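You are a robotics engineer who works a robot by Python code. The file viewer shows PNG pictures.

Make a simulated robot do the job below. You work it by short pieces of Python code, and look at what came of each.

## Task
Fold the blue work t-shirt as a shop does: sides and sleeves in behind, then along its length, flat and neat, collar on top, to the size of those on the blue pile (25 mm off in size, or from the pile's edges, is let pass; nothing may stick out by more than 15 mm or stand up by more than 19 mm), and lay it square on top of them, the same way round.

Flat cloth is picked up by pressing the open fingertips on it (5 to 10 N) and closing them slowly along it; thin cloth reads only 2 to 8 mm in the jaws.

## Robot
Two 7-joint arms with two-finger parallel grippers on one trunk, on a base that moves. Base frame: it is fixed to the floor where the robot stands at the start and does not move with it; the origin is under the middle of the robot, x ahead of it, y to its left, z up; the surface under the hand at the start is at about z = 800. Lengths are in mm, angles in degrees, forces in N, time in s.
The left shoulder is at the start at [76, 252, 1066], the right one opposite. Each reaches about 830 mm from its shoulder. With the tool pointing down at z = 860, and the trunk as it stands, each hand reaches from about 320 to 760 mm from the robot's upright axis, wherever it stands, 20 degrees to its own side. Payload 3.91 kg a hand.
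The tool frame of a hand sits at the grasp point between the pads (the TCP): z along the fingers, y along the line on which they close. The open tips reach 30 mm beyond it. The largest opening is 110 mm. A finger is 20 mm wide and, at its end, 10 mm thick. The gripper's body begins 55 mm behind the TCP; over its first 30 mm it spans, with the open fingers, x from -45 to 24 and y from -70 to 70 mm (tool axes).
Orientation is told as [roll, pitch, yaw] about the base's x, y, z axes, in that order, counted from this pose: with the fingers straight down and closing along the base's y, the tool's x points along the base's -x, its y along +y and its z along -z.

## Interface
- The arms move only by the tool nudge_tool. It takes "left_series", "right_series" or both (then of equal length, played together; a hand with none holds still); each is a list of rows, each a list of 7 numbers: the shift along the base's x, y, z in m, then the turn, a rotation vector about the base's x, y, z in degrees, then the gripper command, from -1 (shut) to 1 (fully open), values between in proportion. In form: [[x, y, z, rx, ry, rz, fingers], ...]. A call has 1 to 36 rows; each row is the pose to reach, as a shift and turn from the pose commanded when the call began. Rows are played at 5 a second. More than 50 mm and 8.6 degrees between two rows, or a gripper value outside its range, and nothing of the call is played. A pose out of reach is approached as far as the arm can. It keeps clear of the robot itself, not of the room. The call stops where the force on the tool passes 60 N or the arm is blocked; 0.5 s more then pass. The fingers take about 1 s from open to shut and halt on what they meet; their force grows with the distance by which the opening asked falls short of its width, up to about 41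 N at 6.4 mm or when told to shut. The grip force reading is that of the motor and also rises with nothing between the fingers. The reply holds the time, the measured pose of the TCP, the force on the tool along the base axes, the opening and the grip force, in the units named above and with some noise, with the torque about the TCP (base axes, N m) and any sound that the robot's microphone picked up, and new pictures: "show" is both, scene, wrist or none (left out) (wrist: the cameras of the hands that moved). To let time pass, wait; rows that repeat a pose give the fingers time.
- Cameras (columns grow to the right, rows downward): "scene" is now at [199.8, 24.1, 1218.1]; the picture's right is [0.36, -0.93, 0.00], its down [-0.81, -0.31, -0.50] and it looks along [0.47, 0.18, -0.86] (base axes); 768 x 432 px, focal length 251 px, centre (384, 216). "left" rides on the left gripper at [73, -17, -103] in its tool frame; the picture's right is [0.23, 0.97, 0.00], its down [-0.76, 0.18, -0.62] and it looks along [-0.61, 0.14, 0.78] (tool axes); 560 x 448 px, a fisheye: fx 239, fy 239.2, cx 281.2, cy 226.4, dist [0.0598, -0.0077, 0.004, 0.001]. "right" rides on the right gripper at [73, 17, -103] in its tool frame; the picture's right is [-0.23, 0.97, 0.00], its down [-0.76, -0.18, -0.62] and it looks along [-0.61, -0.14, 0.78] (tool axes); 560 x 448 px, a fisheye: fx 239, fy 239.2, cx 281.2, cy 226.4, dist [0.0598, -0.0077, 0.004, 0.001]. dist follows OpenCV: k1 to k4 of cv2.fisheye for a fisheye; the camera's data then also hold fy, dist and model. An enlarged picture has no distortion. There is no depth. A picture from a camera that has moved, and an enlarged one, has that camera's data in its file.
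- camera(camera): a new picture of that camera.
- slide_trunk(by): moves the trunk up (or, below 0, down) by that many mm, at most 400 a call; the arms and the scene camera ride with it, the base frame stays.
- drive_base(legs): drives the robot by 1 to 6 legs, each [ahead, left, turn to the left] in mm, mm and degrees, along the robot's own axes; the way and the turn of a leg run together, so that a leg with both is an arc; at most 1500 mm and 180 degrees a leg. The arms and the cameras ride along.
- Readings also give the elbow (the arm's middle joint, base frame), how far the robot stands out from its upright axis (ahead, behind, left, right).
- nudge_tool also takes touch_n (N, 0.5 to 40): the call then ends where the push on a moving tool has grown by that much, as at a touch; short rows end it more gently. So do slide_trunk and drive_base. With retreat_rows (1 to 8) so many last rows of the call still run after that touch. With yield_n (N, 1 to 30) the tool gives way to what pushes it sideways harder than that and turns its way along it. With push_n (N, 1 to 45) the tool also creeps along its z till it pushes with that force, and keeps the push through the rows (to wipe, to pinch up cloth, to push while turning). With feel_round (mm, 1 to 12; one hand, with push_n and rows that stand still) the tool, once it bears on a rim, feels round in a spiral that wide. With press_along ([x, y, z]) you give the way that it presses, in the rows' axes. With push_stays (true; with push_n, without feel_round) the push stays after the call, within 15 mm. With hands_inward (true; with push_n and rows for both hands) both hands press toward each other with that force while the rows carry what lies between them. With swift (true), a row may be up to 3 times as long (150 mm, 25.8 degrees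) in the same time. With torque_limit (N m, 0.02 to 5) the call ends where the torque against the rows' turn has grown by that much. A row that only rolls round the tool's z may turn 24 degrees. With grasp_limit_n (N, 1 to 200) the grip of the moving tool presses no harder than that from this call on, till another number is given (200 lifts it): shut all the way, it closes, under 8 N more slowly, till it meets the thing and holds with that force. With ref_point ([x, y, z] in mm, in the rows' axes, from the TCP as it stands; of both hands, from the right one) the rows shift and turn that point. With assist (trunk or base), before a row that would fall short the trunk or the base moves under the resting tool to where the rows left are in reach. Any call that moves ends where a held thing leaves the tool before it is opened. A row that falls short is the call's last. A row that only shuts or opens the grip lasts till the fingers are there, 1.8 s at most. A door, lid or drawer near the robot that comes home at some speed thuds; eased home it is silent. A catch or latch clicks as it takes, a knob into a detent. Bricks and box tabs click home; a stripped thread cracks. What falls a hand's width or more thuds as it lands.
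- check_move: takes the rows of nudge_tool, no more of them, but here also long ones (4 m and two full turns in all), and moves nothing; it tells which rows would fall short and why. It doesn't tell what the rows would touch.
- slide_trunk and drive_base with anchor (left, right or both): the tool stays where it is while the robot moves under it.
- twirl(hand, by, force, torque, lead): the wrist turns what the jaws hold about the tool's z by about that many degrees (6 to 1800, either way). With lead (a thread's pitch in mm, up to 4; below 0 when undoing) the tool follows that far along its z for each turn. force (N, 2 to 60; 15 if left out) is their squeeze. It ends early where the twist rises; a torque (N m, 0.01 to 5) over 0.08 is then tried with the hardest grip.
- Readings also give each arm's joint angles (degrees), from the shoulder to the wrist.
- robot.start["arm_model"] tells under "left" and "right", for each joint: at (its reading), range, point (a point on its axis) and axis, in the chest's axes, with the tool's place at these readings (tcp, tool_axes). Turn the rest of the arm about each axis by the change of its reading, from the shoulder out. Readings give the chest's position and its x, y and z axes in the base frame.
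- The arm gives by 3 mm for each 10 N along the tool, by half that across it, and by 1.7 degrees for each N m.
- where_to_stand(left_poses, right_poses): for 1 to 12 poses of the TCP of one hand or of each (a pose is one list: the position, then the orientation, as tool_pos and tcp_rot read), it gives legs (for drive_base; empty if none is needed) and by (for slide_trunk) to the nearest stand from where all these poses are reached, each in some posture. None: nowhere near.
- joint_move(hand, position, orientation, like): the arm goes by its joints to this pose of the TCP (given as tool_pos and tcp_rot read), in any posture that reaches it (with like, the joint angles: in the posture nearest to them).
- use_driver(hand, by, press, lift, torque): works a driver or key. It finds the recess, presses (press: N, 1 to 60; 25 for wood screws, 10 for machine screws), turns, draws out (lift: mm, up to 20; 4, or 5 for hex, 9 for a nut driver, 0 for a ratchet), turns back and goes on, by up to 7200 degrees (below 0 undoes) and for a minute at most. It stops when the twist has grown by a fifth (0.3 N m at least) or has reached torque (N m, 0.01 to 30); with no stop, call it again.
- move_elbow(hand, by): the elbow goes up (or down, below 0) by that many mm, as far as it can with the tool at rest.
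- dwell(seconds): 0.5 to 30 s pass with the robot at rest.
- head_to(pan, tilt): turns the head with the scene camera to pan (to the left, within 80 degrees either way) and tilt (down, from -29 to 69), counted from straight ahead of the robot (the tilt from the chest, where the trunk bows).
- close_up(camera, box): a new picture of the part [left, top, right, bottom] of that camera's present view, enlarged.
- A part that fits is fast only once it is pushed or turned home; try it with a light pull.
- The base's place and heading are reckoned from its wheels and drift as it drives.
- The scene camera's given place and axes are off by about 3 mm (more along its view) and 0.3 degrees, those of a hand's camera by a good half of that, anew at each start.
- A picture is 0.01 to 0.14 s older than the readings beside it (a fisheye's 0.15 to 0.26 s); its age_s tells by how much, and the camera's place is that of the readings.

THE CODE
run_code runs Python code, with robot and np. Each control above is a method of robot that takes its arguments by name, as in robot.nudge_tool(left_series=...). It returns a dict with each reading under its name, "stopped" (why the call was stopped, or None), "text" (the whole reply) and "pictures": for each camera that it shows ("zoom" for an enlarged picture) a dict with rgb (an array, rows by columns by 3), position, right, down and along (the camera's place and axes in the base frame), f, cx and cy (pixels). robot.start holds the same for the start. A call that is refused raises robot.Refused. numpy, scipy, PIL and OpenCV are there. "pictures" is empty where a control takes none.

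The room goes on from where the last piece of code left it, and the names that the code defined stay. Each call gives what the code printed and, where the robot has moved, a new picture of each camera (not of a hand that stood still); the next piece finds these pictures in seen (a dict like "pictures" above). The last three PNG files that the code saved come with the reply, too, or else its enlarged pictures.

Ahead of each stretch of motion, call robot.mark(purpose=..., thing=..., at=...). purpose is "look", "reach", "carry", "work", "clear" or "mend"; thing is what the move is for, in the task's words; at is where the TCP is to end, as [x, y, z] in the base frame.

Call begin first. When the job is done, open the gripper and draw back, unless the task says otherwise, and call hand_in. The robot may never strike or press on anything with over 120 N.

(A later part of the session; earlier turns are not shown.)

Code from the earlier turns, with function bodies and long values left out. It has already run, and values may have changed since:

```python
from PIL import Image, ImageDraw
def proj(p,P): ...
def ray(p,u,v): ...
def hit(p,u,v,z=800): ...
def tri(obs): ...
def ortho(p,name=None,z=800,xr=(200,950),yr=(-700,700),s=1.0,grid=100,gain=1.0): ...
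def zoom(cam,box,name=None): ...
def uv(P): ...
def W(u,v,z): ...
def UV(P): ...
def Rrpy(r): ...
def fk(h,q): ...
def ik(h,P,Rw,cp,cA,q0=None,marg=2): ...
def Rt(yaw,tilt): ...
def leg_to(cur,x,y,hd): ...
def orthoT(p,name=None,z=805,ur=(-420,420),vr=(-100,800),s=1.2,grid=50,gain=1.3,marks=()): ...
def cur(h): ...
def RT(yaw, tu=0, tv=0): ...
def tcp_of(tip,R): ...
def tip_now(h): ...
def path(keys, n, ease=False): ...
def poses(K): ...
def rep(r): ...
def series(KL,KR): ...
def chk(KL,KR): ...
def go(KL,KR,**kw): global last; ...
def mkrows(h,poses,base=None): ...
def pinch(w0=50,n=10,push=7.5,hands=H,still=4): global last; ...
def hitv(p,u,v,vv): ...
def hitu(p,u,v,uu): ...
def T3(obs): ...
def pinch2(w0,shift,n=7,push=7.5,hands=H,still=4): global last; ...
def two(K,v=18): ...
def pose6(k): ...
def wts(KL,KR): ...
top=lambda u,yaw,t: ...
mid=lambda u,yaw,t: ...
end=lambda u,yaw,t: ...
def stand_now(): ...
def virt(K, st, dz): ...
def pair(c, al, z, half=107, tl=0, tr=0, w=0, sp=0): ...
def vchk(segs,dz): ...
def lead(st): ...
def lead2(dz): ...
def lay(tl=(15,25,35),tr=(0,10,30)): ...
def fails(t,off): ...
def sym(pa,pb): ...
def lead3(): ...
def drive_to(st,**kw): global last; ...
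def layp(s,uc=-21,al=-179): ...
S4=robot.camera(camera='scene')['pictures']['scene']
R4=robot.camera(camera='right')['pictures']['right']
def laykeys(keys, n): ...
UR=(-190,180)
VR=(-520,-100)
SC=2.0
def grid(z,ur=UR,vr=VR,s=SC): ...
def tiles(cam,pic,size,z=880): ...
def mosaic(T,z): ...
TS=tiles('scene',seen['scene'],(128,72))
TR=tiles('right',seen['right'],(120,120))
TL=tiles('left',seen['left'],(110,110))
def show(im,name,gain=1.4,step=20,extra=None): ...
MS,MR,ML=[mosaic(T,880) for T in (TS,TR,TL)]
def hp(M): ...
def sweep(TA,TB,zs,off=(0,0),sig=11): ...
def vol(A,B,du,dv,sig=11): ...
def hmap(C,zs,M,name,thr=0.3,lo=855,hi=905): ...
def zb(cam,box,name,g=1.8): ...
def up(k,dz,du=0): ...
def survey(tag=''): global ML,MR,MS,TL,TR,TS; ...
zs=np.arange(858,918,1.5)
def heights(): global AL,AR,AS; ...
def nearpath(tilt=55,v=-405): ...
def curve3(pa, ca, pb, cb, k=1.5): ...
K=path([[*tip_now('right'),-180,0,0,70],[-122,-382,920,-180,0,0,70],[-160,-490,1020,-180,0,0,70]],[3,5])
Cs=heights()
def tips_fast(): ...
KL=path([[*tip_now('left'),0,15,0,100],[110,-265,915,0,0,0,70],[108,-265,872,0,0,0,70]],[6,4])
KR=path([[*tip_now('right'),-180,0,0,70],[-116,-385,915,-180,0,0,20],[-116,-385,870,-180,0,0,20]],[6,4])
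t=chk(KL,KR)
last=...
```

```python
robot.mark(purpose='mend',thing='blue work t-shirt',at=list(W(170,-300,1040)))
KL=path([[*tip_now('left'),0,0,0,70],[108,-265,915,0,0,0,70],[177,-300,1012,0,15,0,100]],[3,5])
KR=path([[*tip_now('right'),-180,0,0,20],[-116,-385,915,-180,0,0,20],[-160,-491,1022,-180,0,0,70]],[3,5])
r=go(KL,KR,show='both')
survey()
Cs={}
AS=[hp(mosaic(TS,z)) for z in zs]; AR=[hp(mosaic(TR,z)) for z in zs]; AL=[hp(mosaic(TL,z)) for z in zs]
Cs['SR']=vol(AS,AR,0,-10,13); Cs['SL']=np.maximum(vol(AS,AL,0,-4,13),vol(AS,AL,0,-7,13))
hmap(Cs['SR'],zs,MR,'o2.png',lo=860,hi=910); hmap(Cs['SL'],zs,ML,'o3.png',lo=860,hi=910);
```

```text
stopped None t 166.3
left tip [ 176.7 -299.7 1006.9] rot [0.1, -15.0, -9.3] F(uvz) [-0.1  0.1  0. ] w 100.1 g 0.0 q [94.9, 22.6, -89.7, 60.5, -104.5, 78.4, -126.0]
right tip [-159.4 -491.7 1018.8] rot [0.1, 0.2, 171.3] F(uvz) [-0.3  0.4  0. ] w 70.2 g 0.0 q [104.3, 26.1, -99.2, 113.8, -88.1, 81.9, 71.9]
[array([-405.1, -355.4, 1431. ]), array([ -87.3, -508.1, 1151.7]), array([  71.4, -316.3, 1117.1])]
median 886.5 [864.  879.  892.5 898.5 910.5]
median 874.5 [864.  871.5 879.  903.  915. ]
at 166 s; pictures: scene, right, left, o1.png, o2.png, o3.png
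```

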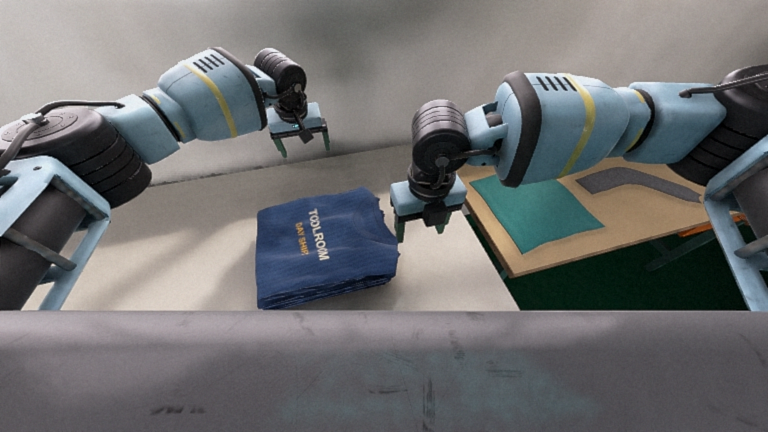

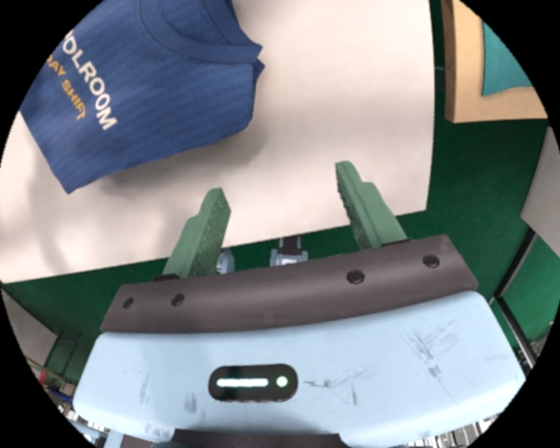

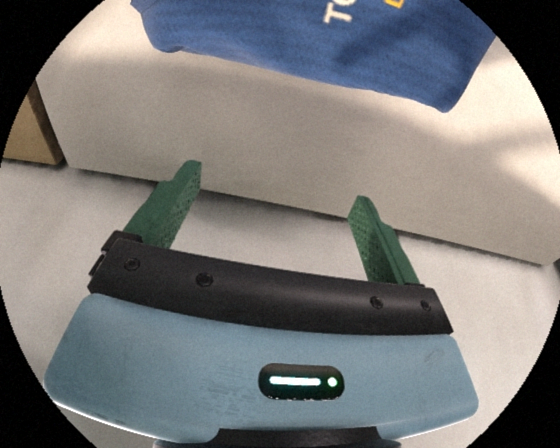

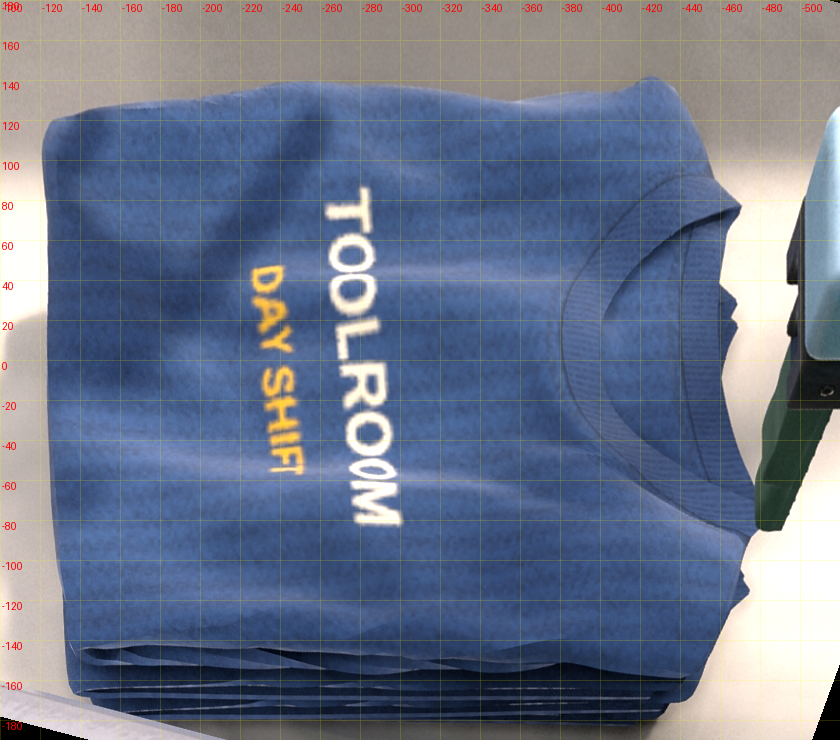

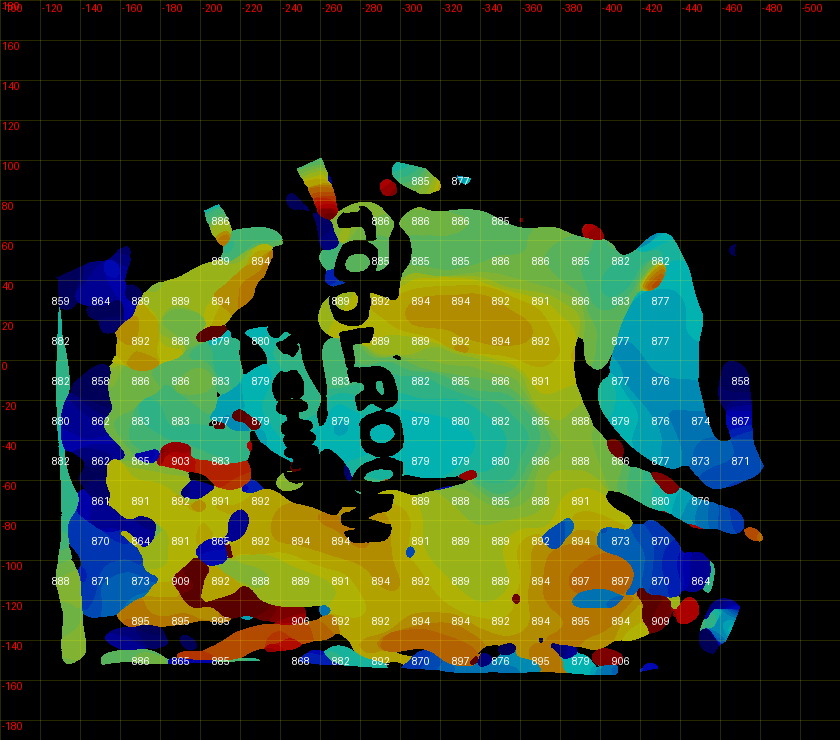

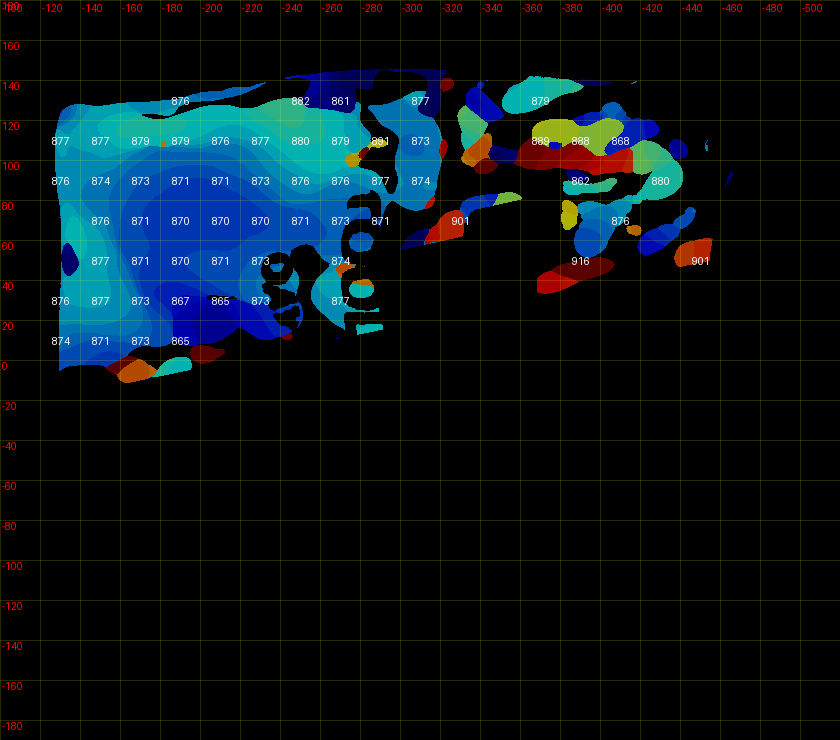

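```python
print('grey table corner',T3([(S4,692,283),(R4,523,126)]),T3([(S4,692,283),(R4,502,208)]))
print([UV(hit(R4,a,b,z)) for a,b in ((523,126),(502,208)) for z in (700,800)])
show(ML,'o1.png',1.3)
Na=zb('left',[100,0,300,110],'z1.png')
print(stand_now())
```

```text
grey table corner (array([ -555.7, -2220.4,     8.5]), array([5.9, 5.9])) (array([ -475.8, -1077.9,   891.4]), array([26.4, 26.4]))
[array([ -299.9, -1346.8,   700. ]), array([ -263.4, -1221.8,   800. ]), array([ -673. , -1365.1,   700. ]), array([ -581. , -1237.4,   800. ])]
[-499.3 -329.3  -14.7]
at 166 s; pictures: o1.png, z1.png
```

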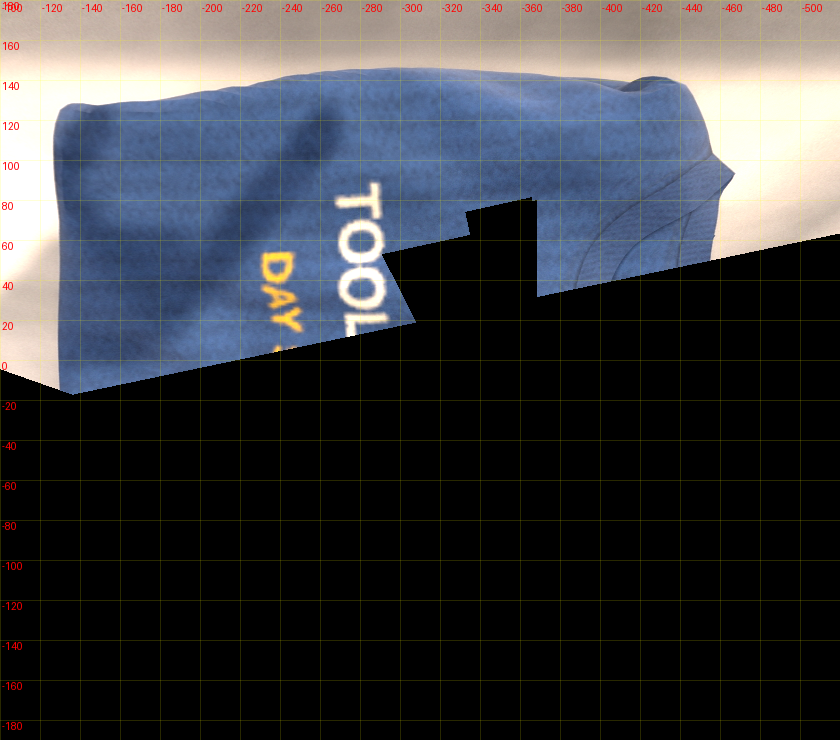

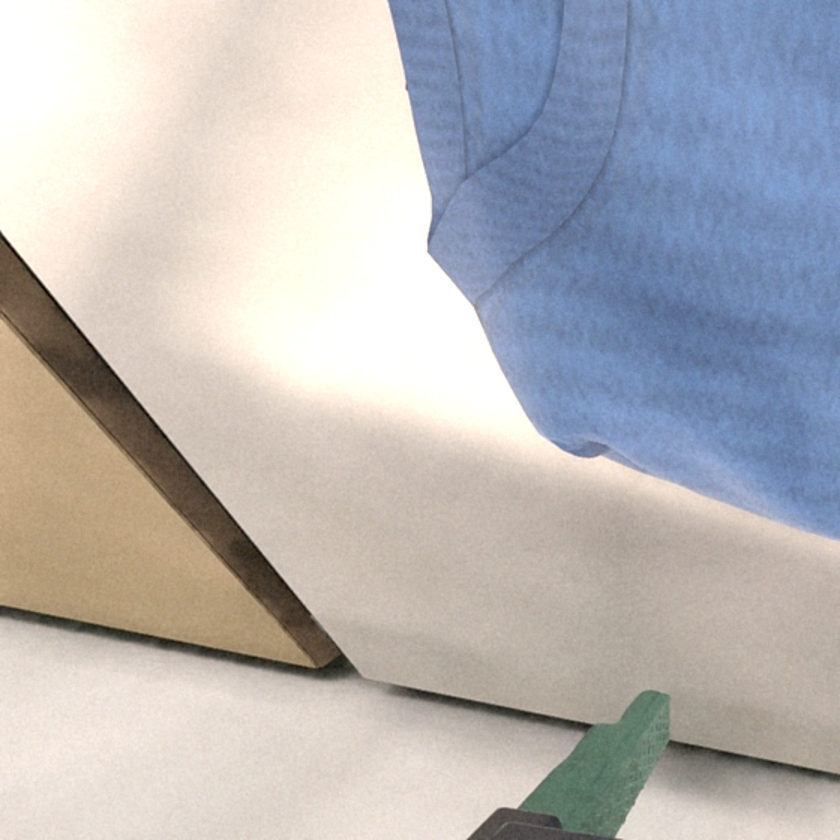

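```python
robot.mark(purpose='mend',thing='blue work t-shirt',at=list(W(126,-402,925)))
KL=path([[*tip_now('left'),0,15,0,100],[135,-370,960,200,4,-15,60],[127,-411,905,270,0,-20,48]],[24,9])
KR=path([[*tip_now('right'),-180,0,0,70],[-60,-690,1070,-255,0,0,50],[-20,-740,1070,-284.7,0,0,50]],[24,9])
t=chk(KL,KR)
if 'every row' in t:
    r=go(KL,KR,show='both'); p=r['pictures']
    orthoT(p['left'],'o1.png',z=880,ur=(20,200),vr=(-520,-260),s=3,grid=20,gain=1.2)
```

```text
every row is in reach
stopped None t 173.4
left tip [ 126.5 -410.9  904.6] rot [-0.2, -20.1, -99.2] F(uvz) [ 1.5  0.6 -0.7] w 49.1 g 0.0 q [77.5, 9.4, -67.8, 41.6, -102.1, 72.7, 130.8]
right tip [ -20.3 -739.1 1069.4] rot [0.0, -0.3, 65.7] F(uvz) [-0.3  0.1  0.1] w 49.1 g 0.0 q [107.5, 36.0, -99.7, 71.1, -81.5, 88.1, 124.8]
at 173 s; pictures: scene, right, left, o1.png
```

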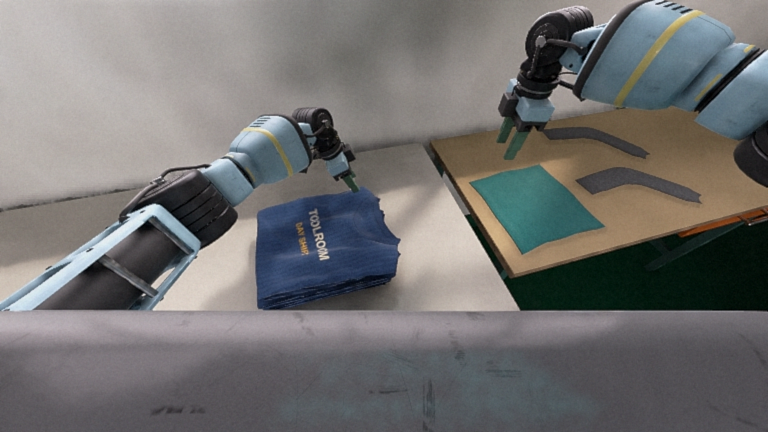

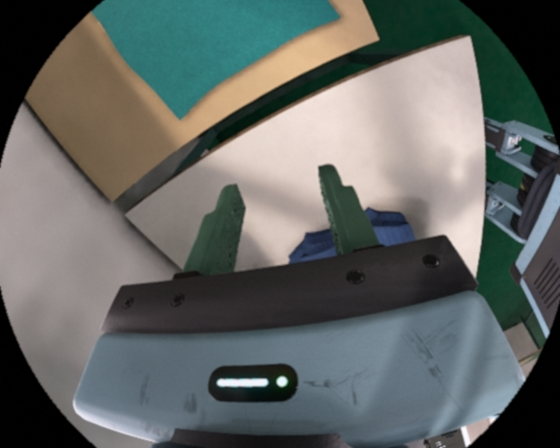

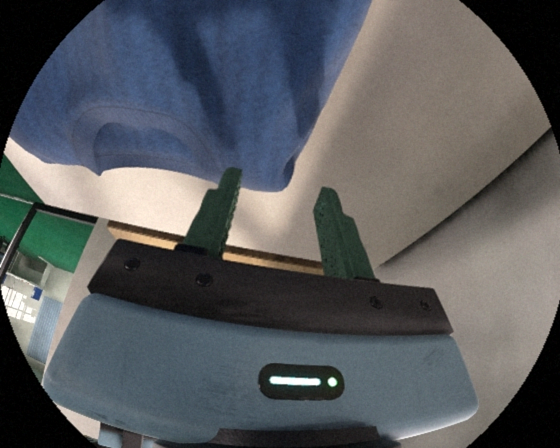

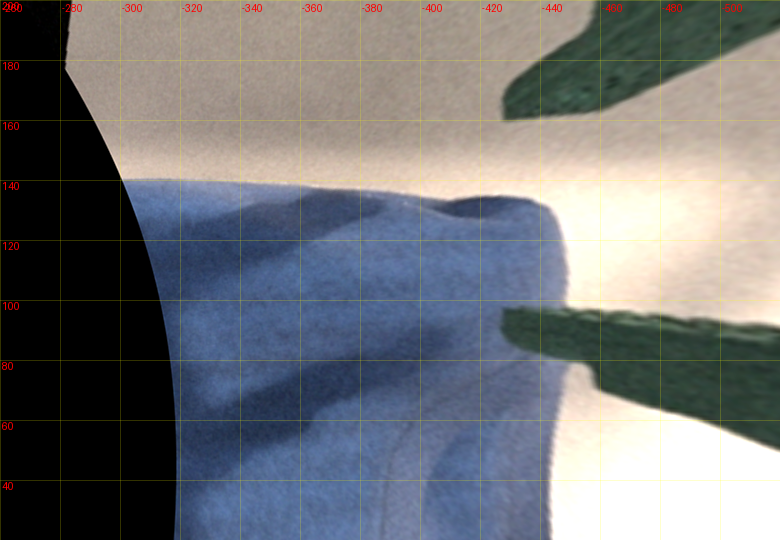

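```python
import inspect
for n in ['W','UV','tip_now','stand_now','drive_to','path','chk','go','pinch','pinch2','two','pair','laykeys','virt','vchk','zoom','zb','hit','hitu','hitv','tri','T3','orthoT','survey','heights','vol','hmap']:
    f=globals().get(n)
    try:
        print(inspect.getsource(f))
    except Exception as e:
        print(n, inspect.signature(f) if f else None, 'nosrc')
print(stand_now(), tip_now('left'), tip_now('right'))
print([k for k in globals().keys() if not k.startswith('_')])
```

```text
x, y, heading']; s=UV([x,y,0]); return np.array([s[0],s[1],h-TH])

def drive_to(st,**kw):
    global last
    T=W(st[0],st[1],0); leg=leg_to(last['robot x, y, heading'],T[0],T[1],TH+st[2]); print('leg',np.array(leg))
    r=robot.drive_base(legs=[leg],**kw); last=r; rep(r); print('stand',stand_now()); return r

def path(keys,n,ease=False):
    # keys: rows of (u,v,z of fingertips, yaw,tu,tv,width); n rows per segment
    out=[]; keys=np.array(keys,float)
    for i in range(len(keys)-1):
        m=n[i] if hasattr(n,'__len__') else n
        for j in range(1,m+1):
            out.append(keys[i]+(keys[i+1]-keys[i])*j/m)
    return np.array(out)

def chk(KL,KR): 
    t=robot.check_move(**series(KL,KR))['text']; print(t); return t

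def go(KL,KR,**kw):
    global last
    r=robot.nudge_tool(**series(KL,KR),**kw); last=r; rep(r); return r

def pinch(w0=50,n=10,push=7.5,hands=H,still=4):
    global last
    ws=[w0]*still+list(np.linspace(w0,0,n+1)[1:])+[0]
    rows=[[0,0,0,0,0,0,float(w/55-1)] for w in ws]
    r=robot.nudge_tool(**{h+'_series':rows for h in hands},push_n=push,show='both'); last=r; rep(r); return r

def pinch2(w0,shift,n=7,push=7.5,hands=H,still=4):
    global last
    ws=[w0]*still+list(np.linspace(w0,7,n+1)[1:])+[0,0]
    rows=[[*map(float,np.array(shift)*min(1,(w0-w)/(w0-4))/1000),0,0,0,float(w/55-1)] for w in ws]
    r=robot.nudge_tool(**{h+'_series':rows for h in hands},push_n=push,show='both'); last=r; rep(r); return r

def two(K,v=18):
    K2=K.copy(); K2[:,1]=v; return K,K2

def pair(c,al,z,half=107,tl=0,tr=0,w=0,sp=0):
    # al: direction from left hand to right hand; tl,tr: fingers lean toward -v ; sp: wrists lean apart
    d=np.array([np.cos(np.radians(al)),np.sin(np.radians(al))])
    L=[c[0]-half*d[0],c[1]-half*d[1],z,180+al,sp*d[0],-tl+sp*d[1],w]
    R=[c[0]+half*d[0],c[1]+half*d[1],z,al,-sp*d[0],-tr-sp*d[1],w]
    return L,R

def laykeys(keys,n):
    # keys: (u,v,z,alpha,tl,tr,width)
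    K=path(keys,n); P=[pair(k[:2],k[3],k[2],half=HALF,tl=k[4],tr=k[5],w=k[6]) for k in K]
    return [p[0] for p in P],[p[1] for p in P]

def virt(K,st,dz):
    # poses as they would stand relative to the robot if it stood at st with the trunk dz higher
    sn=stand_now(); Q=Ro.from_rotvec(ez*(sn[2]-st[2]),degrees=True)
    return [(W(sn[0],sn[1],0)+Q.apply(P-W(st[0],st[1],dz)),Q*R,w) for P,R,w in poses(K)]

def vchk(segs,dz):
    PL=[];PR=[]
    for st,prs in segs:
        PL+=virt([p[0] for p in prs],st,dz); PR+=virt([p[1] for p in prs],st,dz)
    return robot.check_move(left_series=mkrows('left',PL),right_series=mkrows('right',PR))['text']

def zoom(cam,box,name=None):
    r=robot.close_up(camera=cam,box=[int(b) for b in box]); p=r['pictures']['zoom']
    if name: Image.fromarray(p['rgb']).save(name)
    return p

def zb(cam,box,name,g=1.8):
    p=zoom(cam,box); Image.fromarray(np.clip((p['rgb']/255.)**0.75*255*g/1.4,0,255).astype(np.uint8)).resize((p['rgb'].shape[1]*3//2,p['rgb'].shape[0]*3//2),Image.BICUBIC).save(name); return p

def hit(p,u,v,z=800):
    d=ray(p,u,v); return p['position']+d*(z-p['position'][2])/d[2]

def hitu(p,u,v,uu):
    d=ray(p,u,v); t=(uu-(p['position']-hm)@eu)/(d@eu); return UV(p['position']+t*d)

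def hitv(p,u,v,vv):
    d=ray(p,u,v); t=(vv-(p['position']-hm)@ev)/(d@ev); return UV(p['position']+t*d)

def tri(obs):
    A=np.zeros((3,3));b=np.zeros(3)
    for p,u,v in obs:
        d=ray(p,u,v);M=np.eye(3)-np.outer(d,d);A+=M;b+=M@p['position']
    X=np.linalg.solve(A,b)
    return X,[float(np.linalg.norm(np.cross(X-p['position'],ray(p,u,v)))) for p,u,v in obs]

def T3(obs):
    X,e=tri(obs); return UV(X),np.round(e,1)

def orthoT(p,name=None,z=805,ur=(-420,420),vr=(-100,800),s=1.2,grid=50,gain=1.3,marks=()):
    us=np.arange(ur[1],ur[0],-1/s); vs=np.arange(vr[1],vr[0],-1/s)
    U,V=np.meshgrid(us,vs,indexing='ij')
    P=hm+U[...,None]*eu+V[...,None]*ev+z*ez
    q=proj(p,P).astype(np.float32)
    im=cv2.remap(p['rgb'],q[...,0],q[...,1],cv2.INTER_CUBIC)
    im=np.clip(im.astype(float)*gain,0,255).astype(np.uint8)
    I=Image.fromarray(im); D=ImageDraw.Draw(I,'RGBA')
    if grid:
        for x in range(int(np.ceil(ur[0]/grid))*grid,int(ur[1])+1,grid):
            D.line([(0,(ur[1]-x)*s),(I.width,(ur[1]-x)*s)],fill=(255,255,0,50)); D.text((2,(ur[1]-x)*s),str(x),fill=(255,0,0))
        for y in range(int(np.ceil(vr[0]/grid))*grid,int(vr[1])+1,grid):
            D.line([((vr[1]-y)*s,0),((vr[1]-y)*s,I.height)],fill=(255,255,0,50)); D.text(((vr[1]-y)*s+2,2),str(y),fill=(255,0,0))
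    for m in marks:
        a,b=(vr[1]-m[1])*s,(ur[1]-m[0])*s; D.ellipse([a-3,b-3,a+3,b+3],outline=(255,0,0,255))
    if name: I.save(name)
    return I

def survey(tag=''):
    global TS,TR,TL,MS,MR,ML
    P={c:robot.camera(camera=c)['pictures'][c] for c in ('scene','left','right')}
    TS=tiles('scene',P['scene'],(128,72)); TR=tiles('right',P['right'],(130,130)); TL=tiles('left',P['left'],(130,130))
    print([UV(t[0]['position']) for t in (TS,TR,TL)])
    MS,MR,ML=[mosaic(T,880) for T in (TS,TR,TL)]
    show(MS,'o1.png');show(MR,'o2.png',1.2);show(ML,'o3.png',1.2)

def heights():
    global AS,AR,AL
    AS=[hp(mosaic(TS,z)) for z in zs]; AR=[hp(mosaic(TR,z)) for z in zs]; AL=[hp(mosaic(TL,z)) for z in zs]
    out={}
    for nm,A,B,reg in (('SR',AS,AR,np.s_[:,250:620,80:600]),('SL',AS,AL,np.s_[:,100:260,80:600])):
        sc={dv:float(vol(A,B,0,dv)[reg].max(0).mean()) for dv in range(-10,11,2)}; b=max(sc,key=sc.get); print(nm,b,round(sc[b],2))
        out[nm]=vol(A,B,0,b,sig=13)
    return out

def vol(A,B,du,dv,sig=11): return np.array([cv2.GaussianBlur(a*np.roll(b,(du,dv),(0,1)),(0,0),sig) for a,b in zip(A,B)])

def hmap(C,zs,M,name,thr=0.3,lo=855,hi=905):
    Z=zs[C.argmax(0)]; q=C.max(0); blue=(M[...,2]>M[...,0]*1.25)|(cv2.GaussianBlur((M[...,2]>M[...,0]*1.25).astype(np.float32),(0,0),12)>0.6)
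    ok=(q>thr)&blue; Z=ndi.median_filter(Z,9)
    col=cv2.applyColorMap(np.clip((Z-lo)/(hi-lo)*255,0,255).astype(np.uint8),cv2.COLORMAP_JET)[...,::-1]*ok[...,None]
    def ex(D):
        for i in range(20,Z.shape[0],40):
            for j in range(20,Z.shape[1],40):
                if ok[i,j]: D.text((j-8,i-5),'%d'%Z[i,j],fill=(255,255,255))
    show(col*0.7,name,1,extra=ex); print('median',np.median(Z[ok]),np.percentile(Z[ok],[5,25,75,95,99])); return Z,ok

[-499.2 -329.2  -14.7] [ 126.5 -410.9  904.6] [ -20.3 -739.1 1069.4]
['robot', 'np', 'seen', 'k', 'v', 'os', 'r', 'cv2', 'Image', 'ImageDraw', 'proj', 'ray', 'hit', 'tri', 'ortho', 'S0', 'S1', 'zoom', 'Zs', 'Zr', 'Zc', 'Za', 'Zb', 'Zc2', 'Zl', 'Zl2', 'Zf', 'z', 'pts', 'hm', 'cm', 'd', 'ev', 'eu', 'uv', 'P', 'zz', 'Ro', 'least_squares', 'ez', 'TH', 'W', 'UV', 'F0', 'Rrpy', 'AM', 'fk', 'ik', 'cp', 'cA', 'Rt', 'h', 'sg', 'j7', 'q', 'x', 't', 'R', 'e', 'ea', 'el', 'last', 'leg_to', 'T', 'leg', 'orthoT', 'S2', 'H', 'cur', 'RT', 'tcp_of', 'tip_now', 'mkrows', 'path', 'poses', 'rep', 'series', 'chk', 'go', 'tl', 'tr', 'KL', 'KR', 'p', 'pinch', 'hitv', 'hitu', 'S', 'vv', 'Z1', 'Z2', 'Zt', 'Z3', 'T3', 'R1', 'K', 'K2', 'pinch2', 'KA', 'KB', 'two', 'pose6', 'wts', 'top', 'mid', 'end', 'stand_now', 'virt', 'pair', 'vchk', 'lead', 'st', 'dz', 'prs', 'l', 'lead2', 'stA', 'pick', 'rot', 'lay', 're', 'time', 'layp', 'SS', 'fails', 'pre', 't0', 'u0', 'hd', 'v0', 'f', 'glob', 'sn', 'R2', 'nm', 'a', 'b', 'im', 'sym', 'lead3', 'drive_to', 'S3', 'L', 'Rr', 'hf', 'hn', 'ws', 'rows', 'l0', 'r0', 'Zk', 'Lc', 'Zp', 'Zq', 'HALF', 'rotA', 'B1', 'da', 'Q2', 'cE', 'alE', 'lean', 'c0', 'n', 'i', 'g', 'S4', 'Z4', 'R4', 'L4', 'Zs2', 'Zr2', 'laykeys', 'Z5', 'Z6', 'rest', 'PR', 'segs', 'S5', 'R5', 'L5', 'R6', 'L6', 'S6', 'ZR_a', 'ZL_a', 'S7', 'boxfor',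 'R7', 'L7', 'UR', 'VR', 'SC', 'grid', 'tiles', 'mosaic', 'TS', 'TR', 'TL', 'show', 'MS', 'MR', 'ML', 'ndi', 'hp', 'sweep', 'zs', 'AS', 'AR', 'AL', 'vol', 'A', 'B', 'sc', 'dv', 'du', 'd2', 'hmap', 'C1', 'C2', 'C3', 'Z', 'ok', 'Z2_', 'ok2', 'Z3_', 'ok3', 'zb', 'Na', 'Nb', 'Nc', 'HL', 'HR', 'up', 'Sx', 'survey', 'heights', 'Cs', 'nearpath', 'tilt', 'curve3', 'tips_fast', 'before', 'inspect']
at 173 s; pictures: none, as the robot has not moved
```

```python
P0={c:robot.camera(camera=c)['pictures'][c] for c in ('scene','left','right')}
for c in P0: Image.fromarray(P0[c]['rgb']).resize((P0[c]['rgb'].shape[1]*3//2,P0[c]['rgb'].shape[0]*3//2),Image.BICUBIC).save('n_%s.png'%c)
print(last['text'])
```

```text
clock: 173.4
left_tool_pos: [689.4, -640.4, 932.8]
left_tcp_rot: [-0.2, -20.1, -99.2]
left_wrist_force: [1.6, 0.3, -0.7]
left_moment: [-0.07, 0.26, -0.18]
left_gripper_width: 49.1
left_grip_force: 0.0
left_joint angles: [77.5, 9.4, -67.8, 41.6, -102.1, 72.7, 130.8]
left_elbow: [495.0, -349.0, 1146.2]
right_tool_pos: [490.6, -951.4, 1099.4]
right_tcp_rot: [0.0, -0.3, 65.7]
right_wrist_force: [-0.3, 0.1, 0.1]
right_moment: [-0.01, -0.04, 0.0]
right_gripper_width: 49.1
right_grip_force: 0.0
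right_joint angles: [107.5, 36.0, -99.7, 71.1, -81.5, 88.1, 124.8]
right_elbow: [183.1, -979.0, 1295.0]
left joints allow a turn about the tool's z of: [300.0, -40.0]
right joints allow a turn about the tool's z of: [50.0, -290.0]
trunk travel left (down, up): [-508.0, 6.0]
robot x, y, heading: [82.9, -470.6, -23.8]
stands out: [680.0, 280.0, 360.0, 500.0]
chest position: [75.9, -468.9, 1258.1]
chest axes: [[0.9047, -0.3992, -0.149], [0.4037, 0.9149, 0.0], [0.1363, -0.0601, 0.9888]]
head pan, tilt: [0.0, 52.0]
at 173 s; pictures: n_scene.png, n_left.png, n_right.png
```

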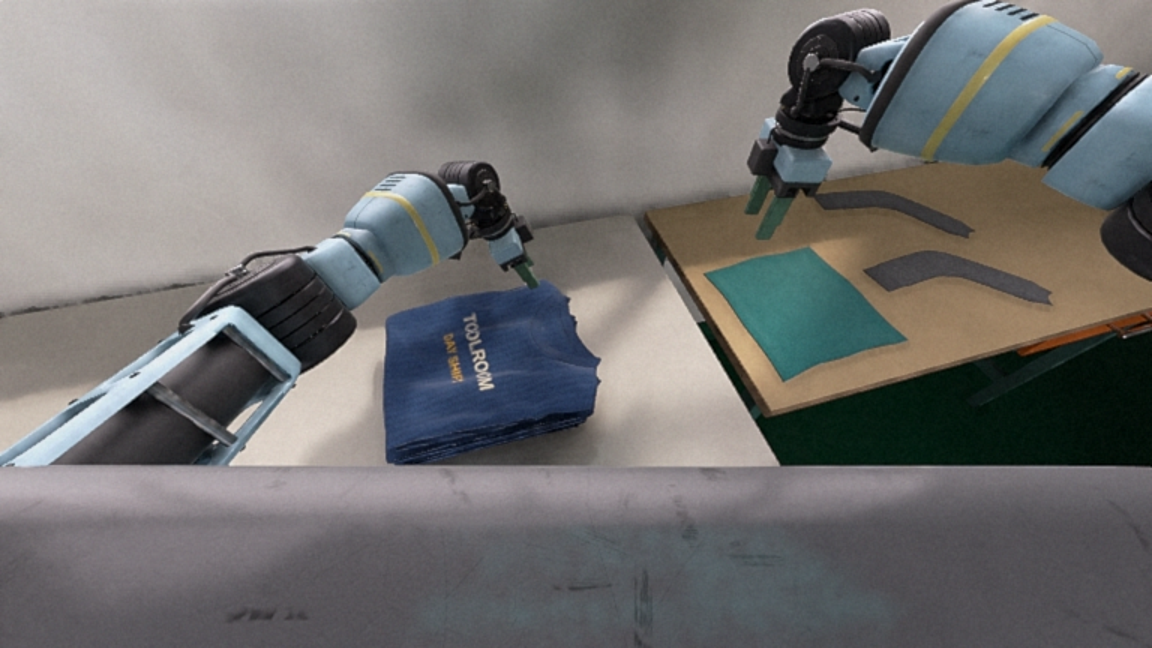

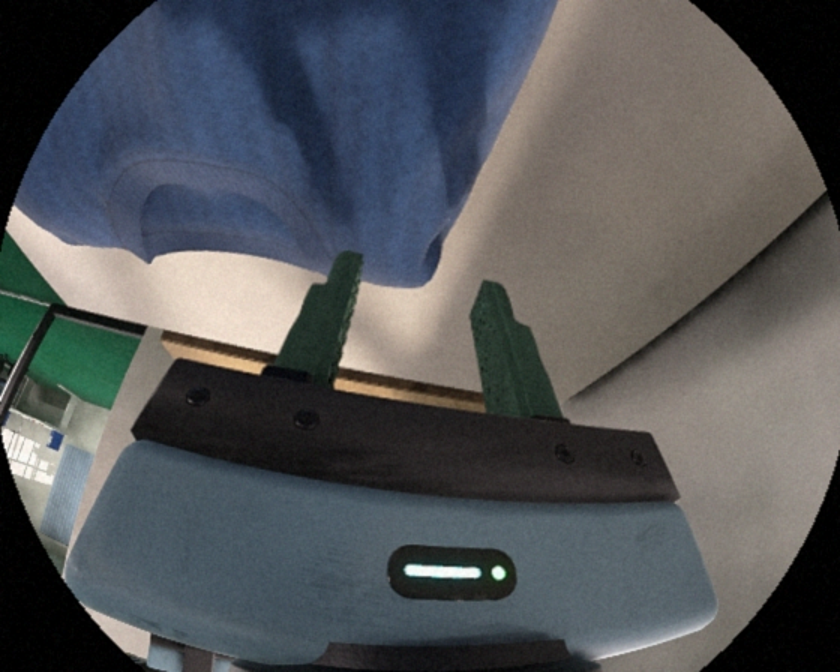

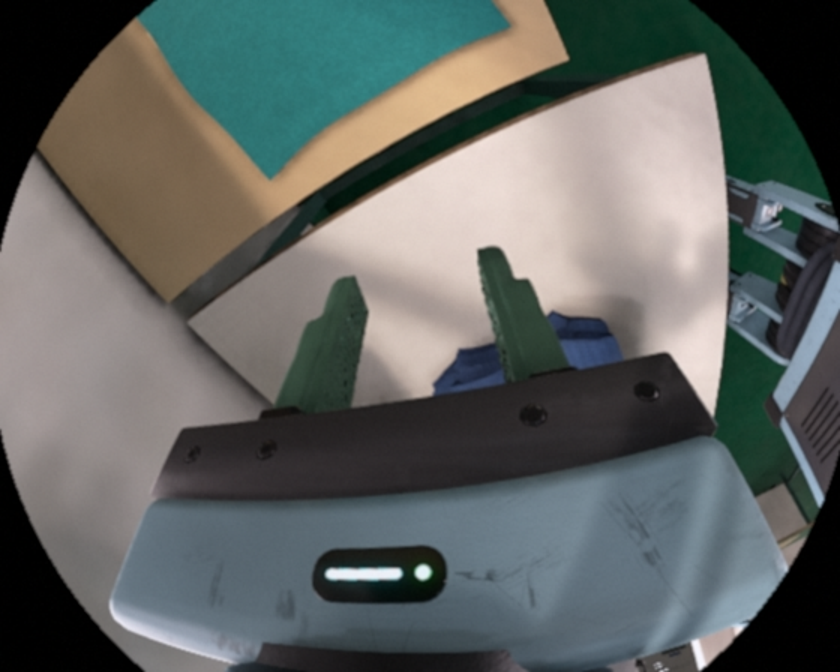

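```python
print(UR, VR, SC)
show(MS,'o1.png');show(MR,'o2.png',1.2)
Zq=zb('scene',[240,170,420,320],'o3.png')
```

```text
(-190, 180) (-520, -100) 2.0
at 173 s; pictures: o1.png, o2.png, o3.png
```

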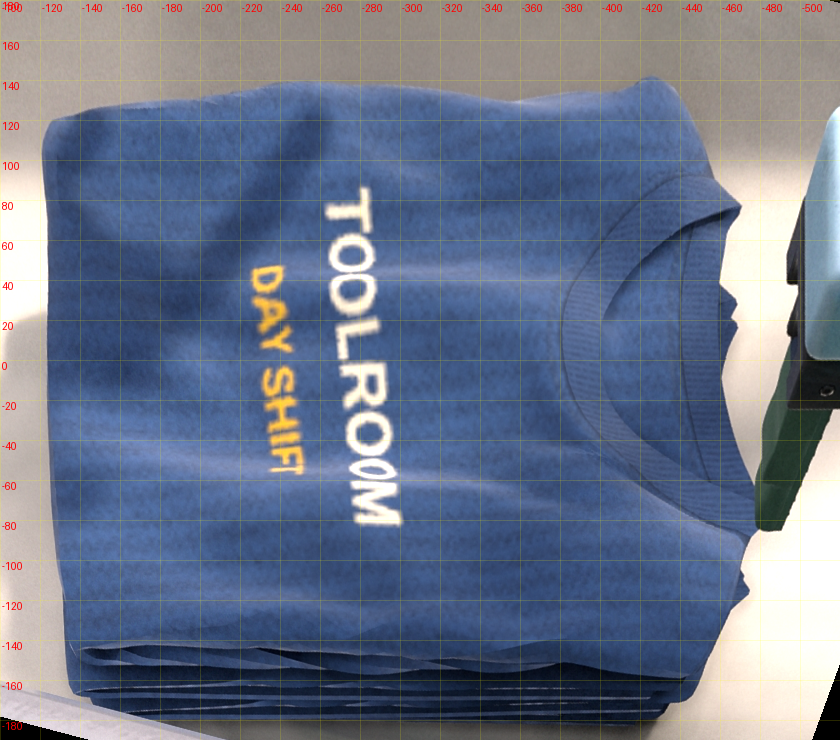

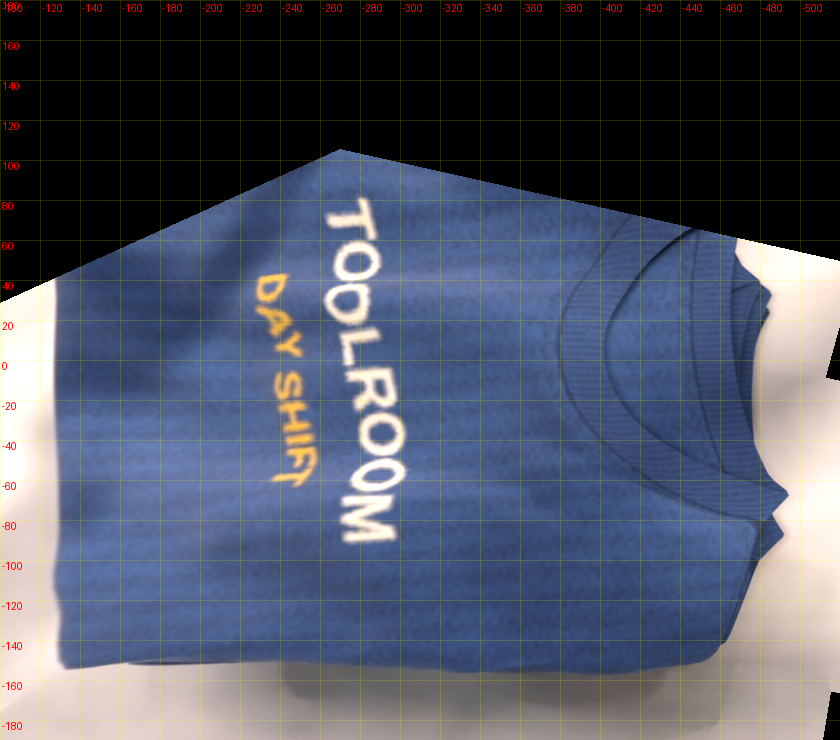

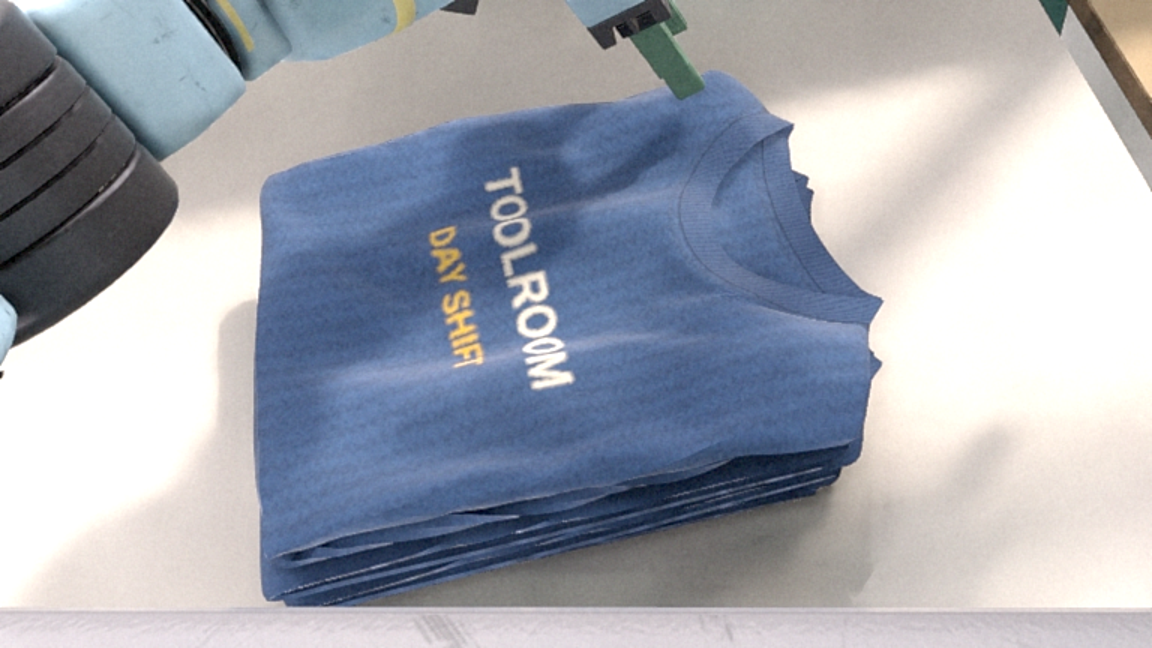

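```python
show(ML,'o1.png',1.2)
print([UV(t[0]['position']) for t in (TS,TR,TL)])
PL=robot.camera(camera='left')['pictures']['left']; print(UV(PL['position']))
TL2=tiles('left',PL,(130,130)); ML2=mosaic(TL2,878); show(ML2,'o2.png',1.5)
Zq=zb('scene',[340,190,420,300],'o3.png')
```

```text
[array([-405.1, -355.4, 1431. ]), array([ -87.3, -508.1, 1151.7]), array([  71.4, -316.3, 1117.1])]
[ 109.5 -297.  1004.9]
at 173 s; pictures: o1.png, o2.png, o3.png
```

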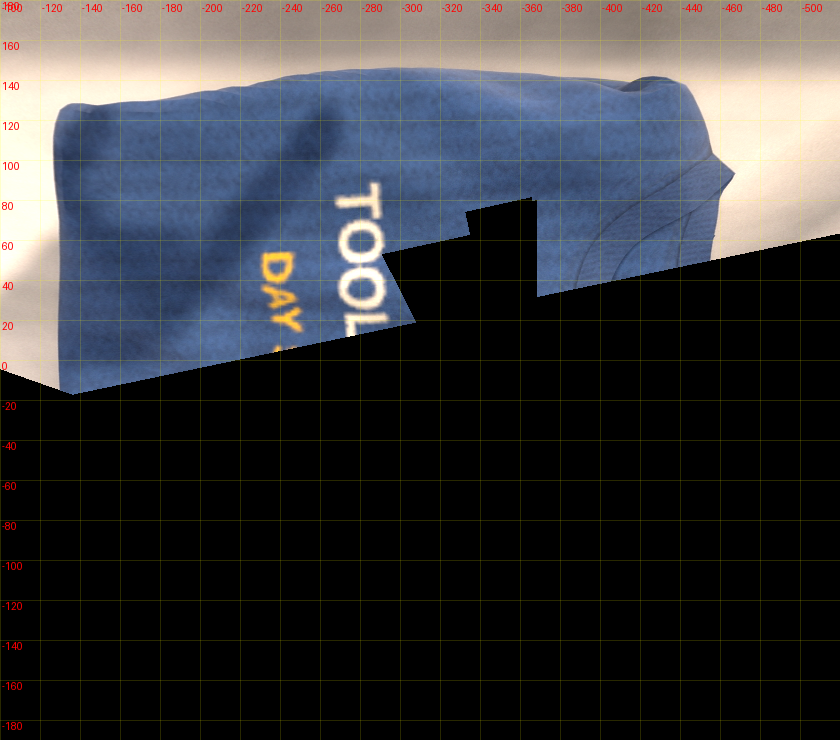

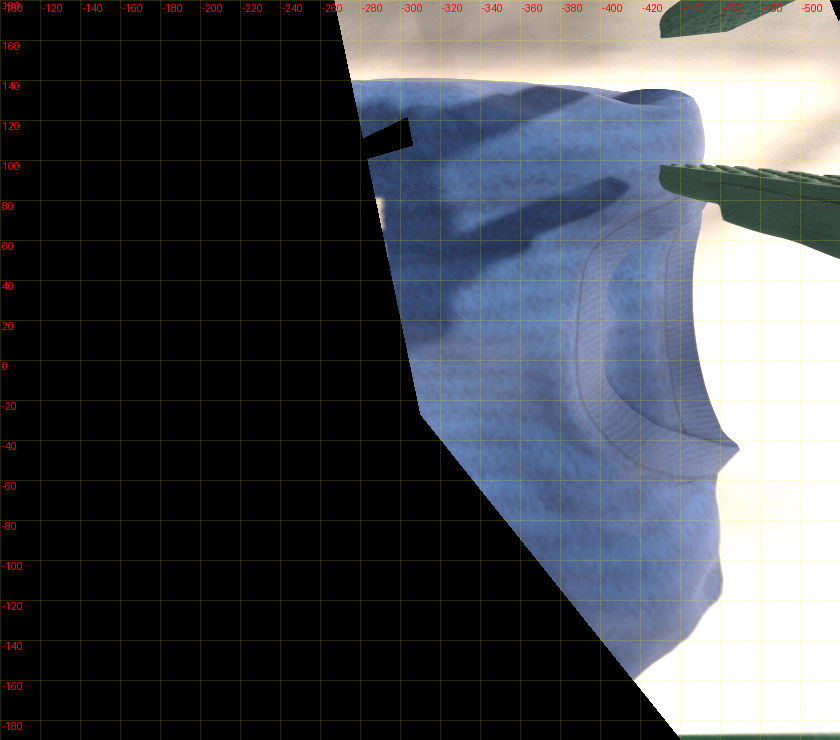

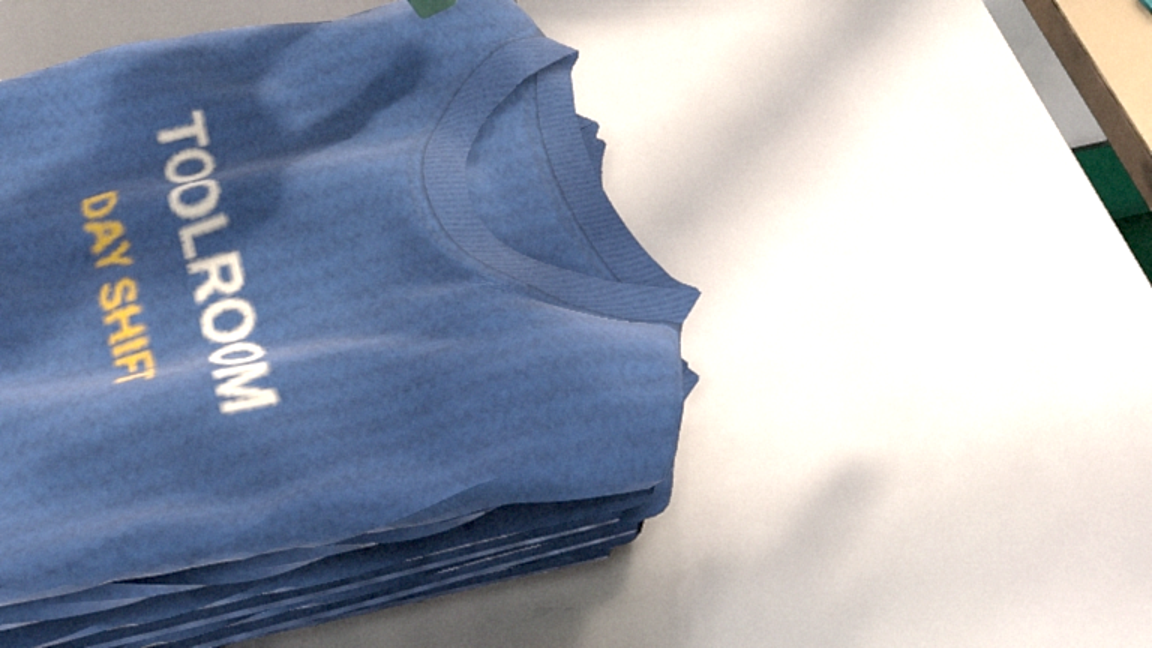

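```python
L0=[*tip_now('left'),270,0,-20,49]
KL=path([L0,[122,-414,872,270,0,-20,49],[116,-414,872,270,0,-20,0],[114,-400,930,255,0,-20,0],[108,-340,1020,180,0,-10,0],[100,-270,1060,90-14.7,0,0,0]],[2,2,3,10,14])
chk(KL,None)
# later poses from the stand (-485,-130,0)
st=[-485,-130,0]
def vv_(KL,KR,st,dz=0):
    return robot.check_move(left_series=mkrows('left',virt(KL,st,dz)),right_series=mkrows('right',virt(KR,st,dz)))['text']
KL=path([L0[:3]+[270,0,0,0],[105,100,1060,90,0,0,0],[105,170,930,90,0,0,0],[105,170,930,90,0,0,0],[0,180,1100,90,0,0,0],[-30,185,1330,90,0,0,0]],[4,2,1,3,3])
KR=path([[90,-400,1069,-270,0,0,49],[110,-420,1000,-270,0,0,49],[115,-428,900,-270,0,0,49],[115,-428,862,-270,0,0,49],[0,-428,1100,-270,0,0,0],[-30,-428,1330,-270,0,0,0]],[4,2,1,3,3])
print(vv_(KL,KR,st))
```

```text
every row is in reach
left hand would fall short: row 1, 2, 3 (row 1: the arm is stretched; short by 167.0 mm and 42.0 degrees; another posture of the arm reaches the last pose; with assist the robot looks for a place from which the rows are in reach)
at 173 s; pictures: scene
```

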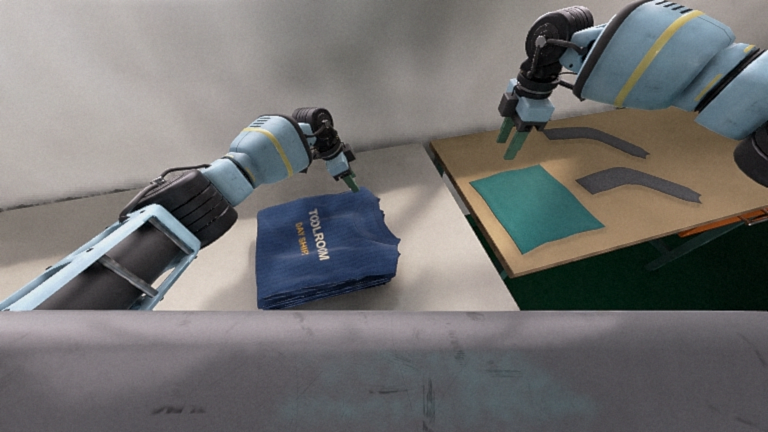

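```python
robot.mark(purpose='mend',thing='blue work t-shirt (far shoulder corner)',at=[float(x) for x in tcp_of([114,-414,872],RT(270,0,-20))])
KL=path([L0,[121,-414,880,270,0,-20,49],[121,-414,871.5,270,0,-20,49],[113,-414,871.5,270,0,-20,6],[113,-414,871.5,270,0,-20,0]],[2,2,6,3])
r=go(KL,None,show='wrist')
Zq=zb('left',[200,110,380,250],'o1.png'); Zq=zb('scene',[320,170,400,215],'o2.png')
```

```text
stopped None t 176.4
left tip [ 114.3 -413.2  871.8] rot [0.3, -19.8, -98.9] F(uvz) [2.9 1.2 1.7] w 5.5 g 31.0 q [74.3, 9.7, -69.1, 43.5, -103.8, 69.3, 132.5]
right tip [ -20.2 -739.  1069.1] rot [0.0, -0.3, 65.8] F(uvz) [-0.2 -0.   0.3] w 49.1 g 0.0 q [107.5, 36.0, -99.7, 71.1, -81.5, 88.1, 124.7]
at 176 s; pictures: scene, left, o1.png, o2.png
```

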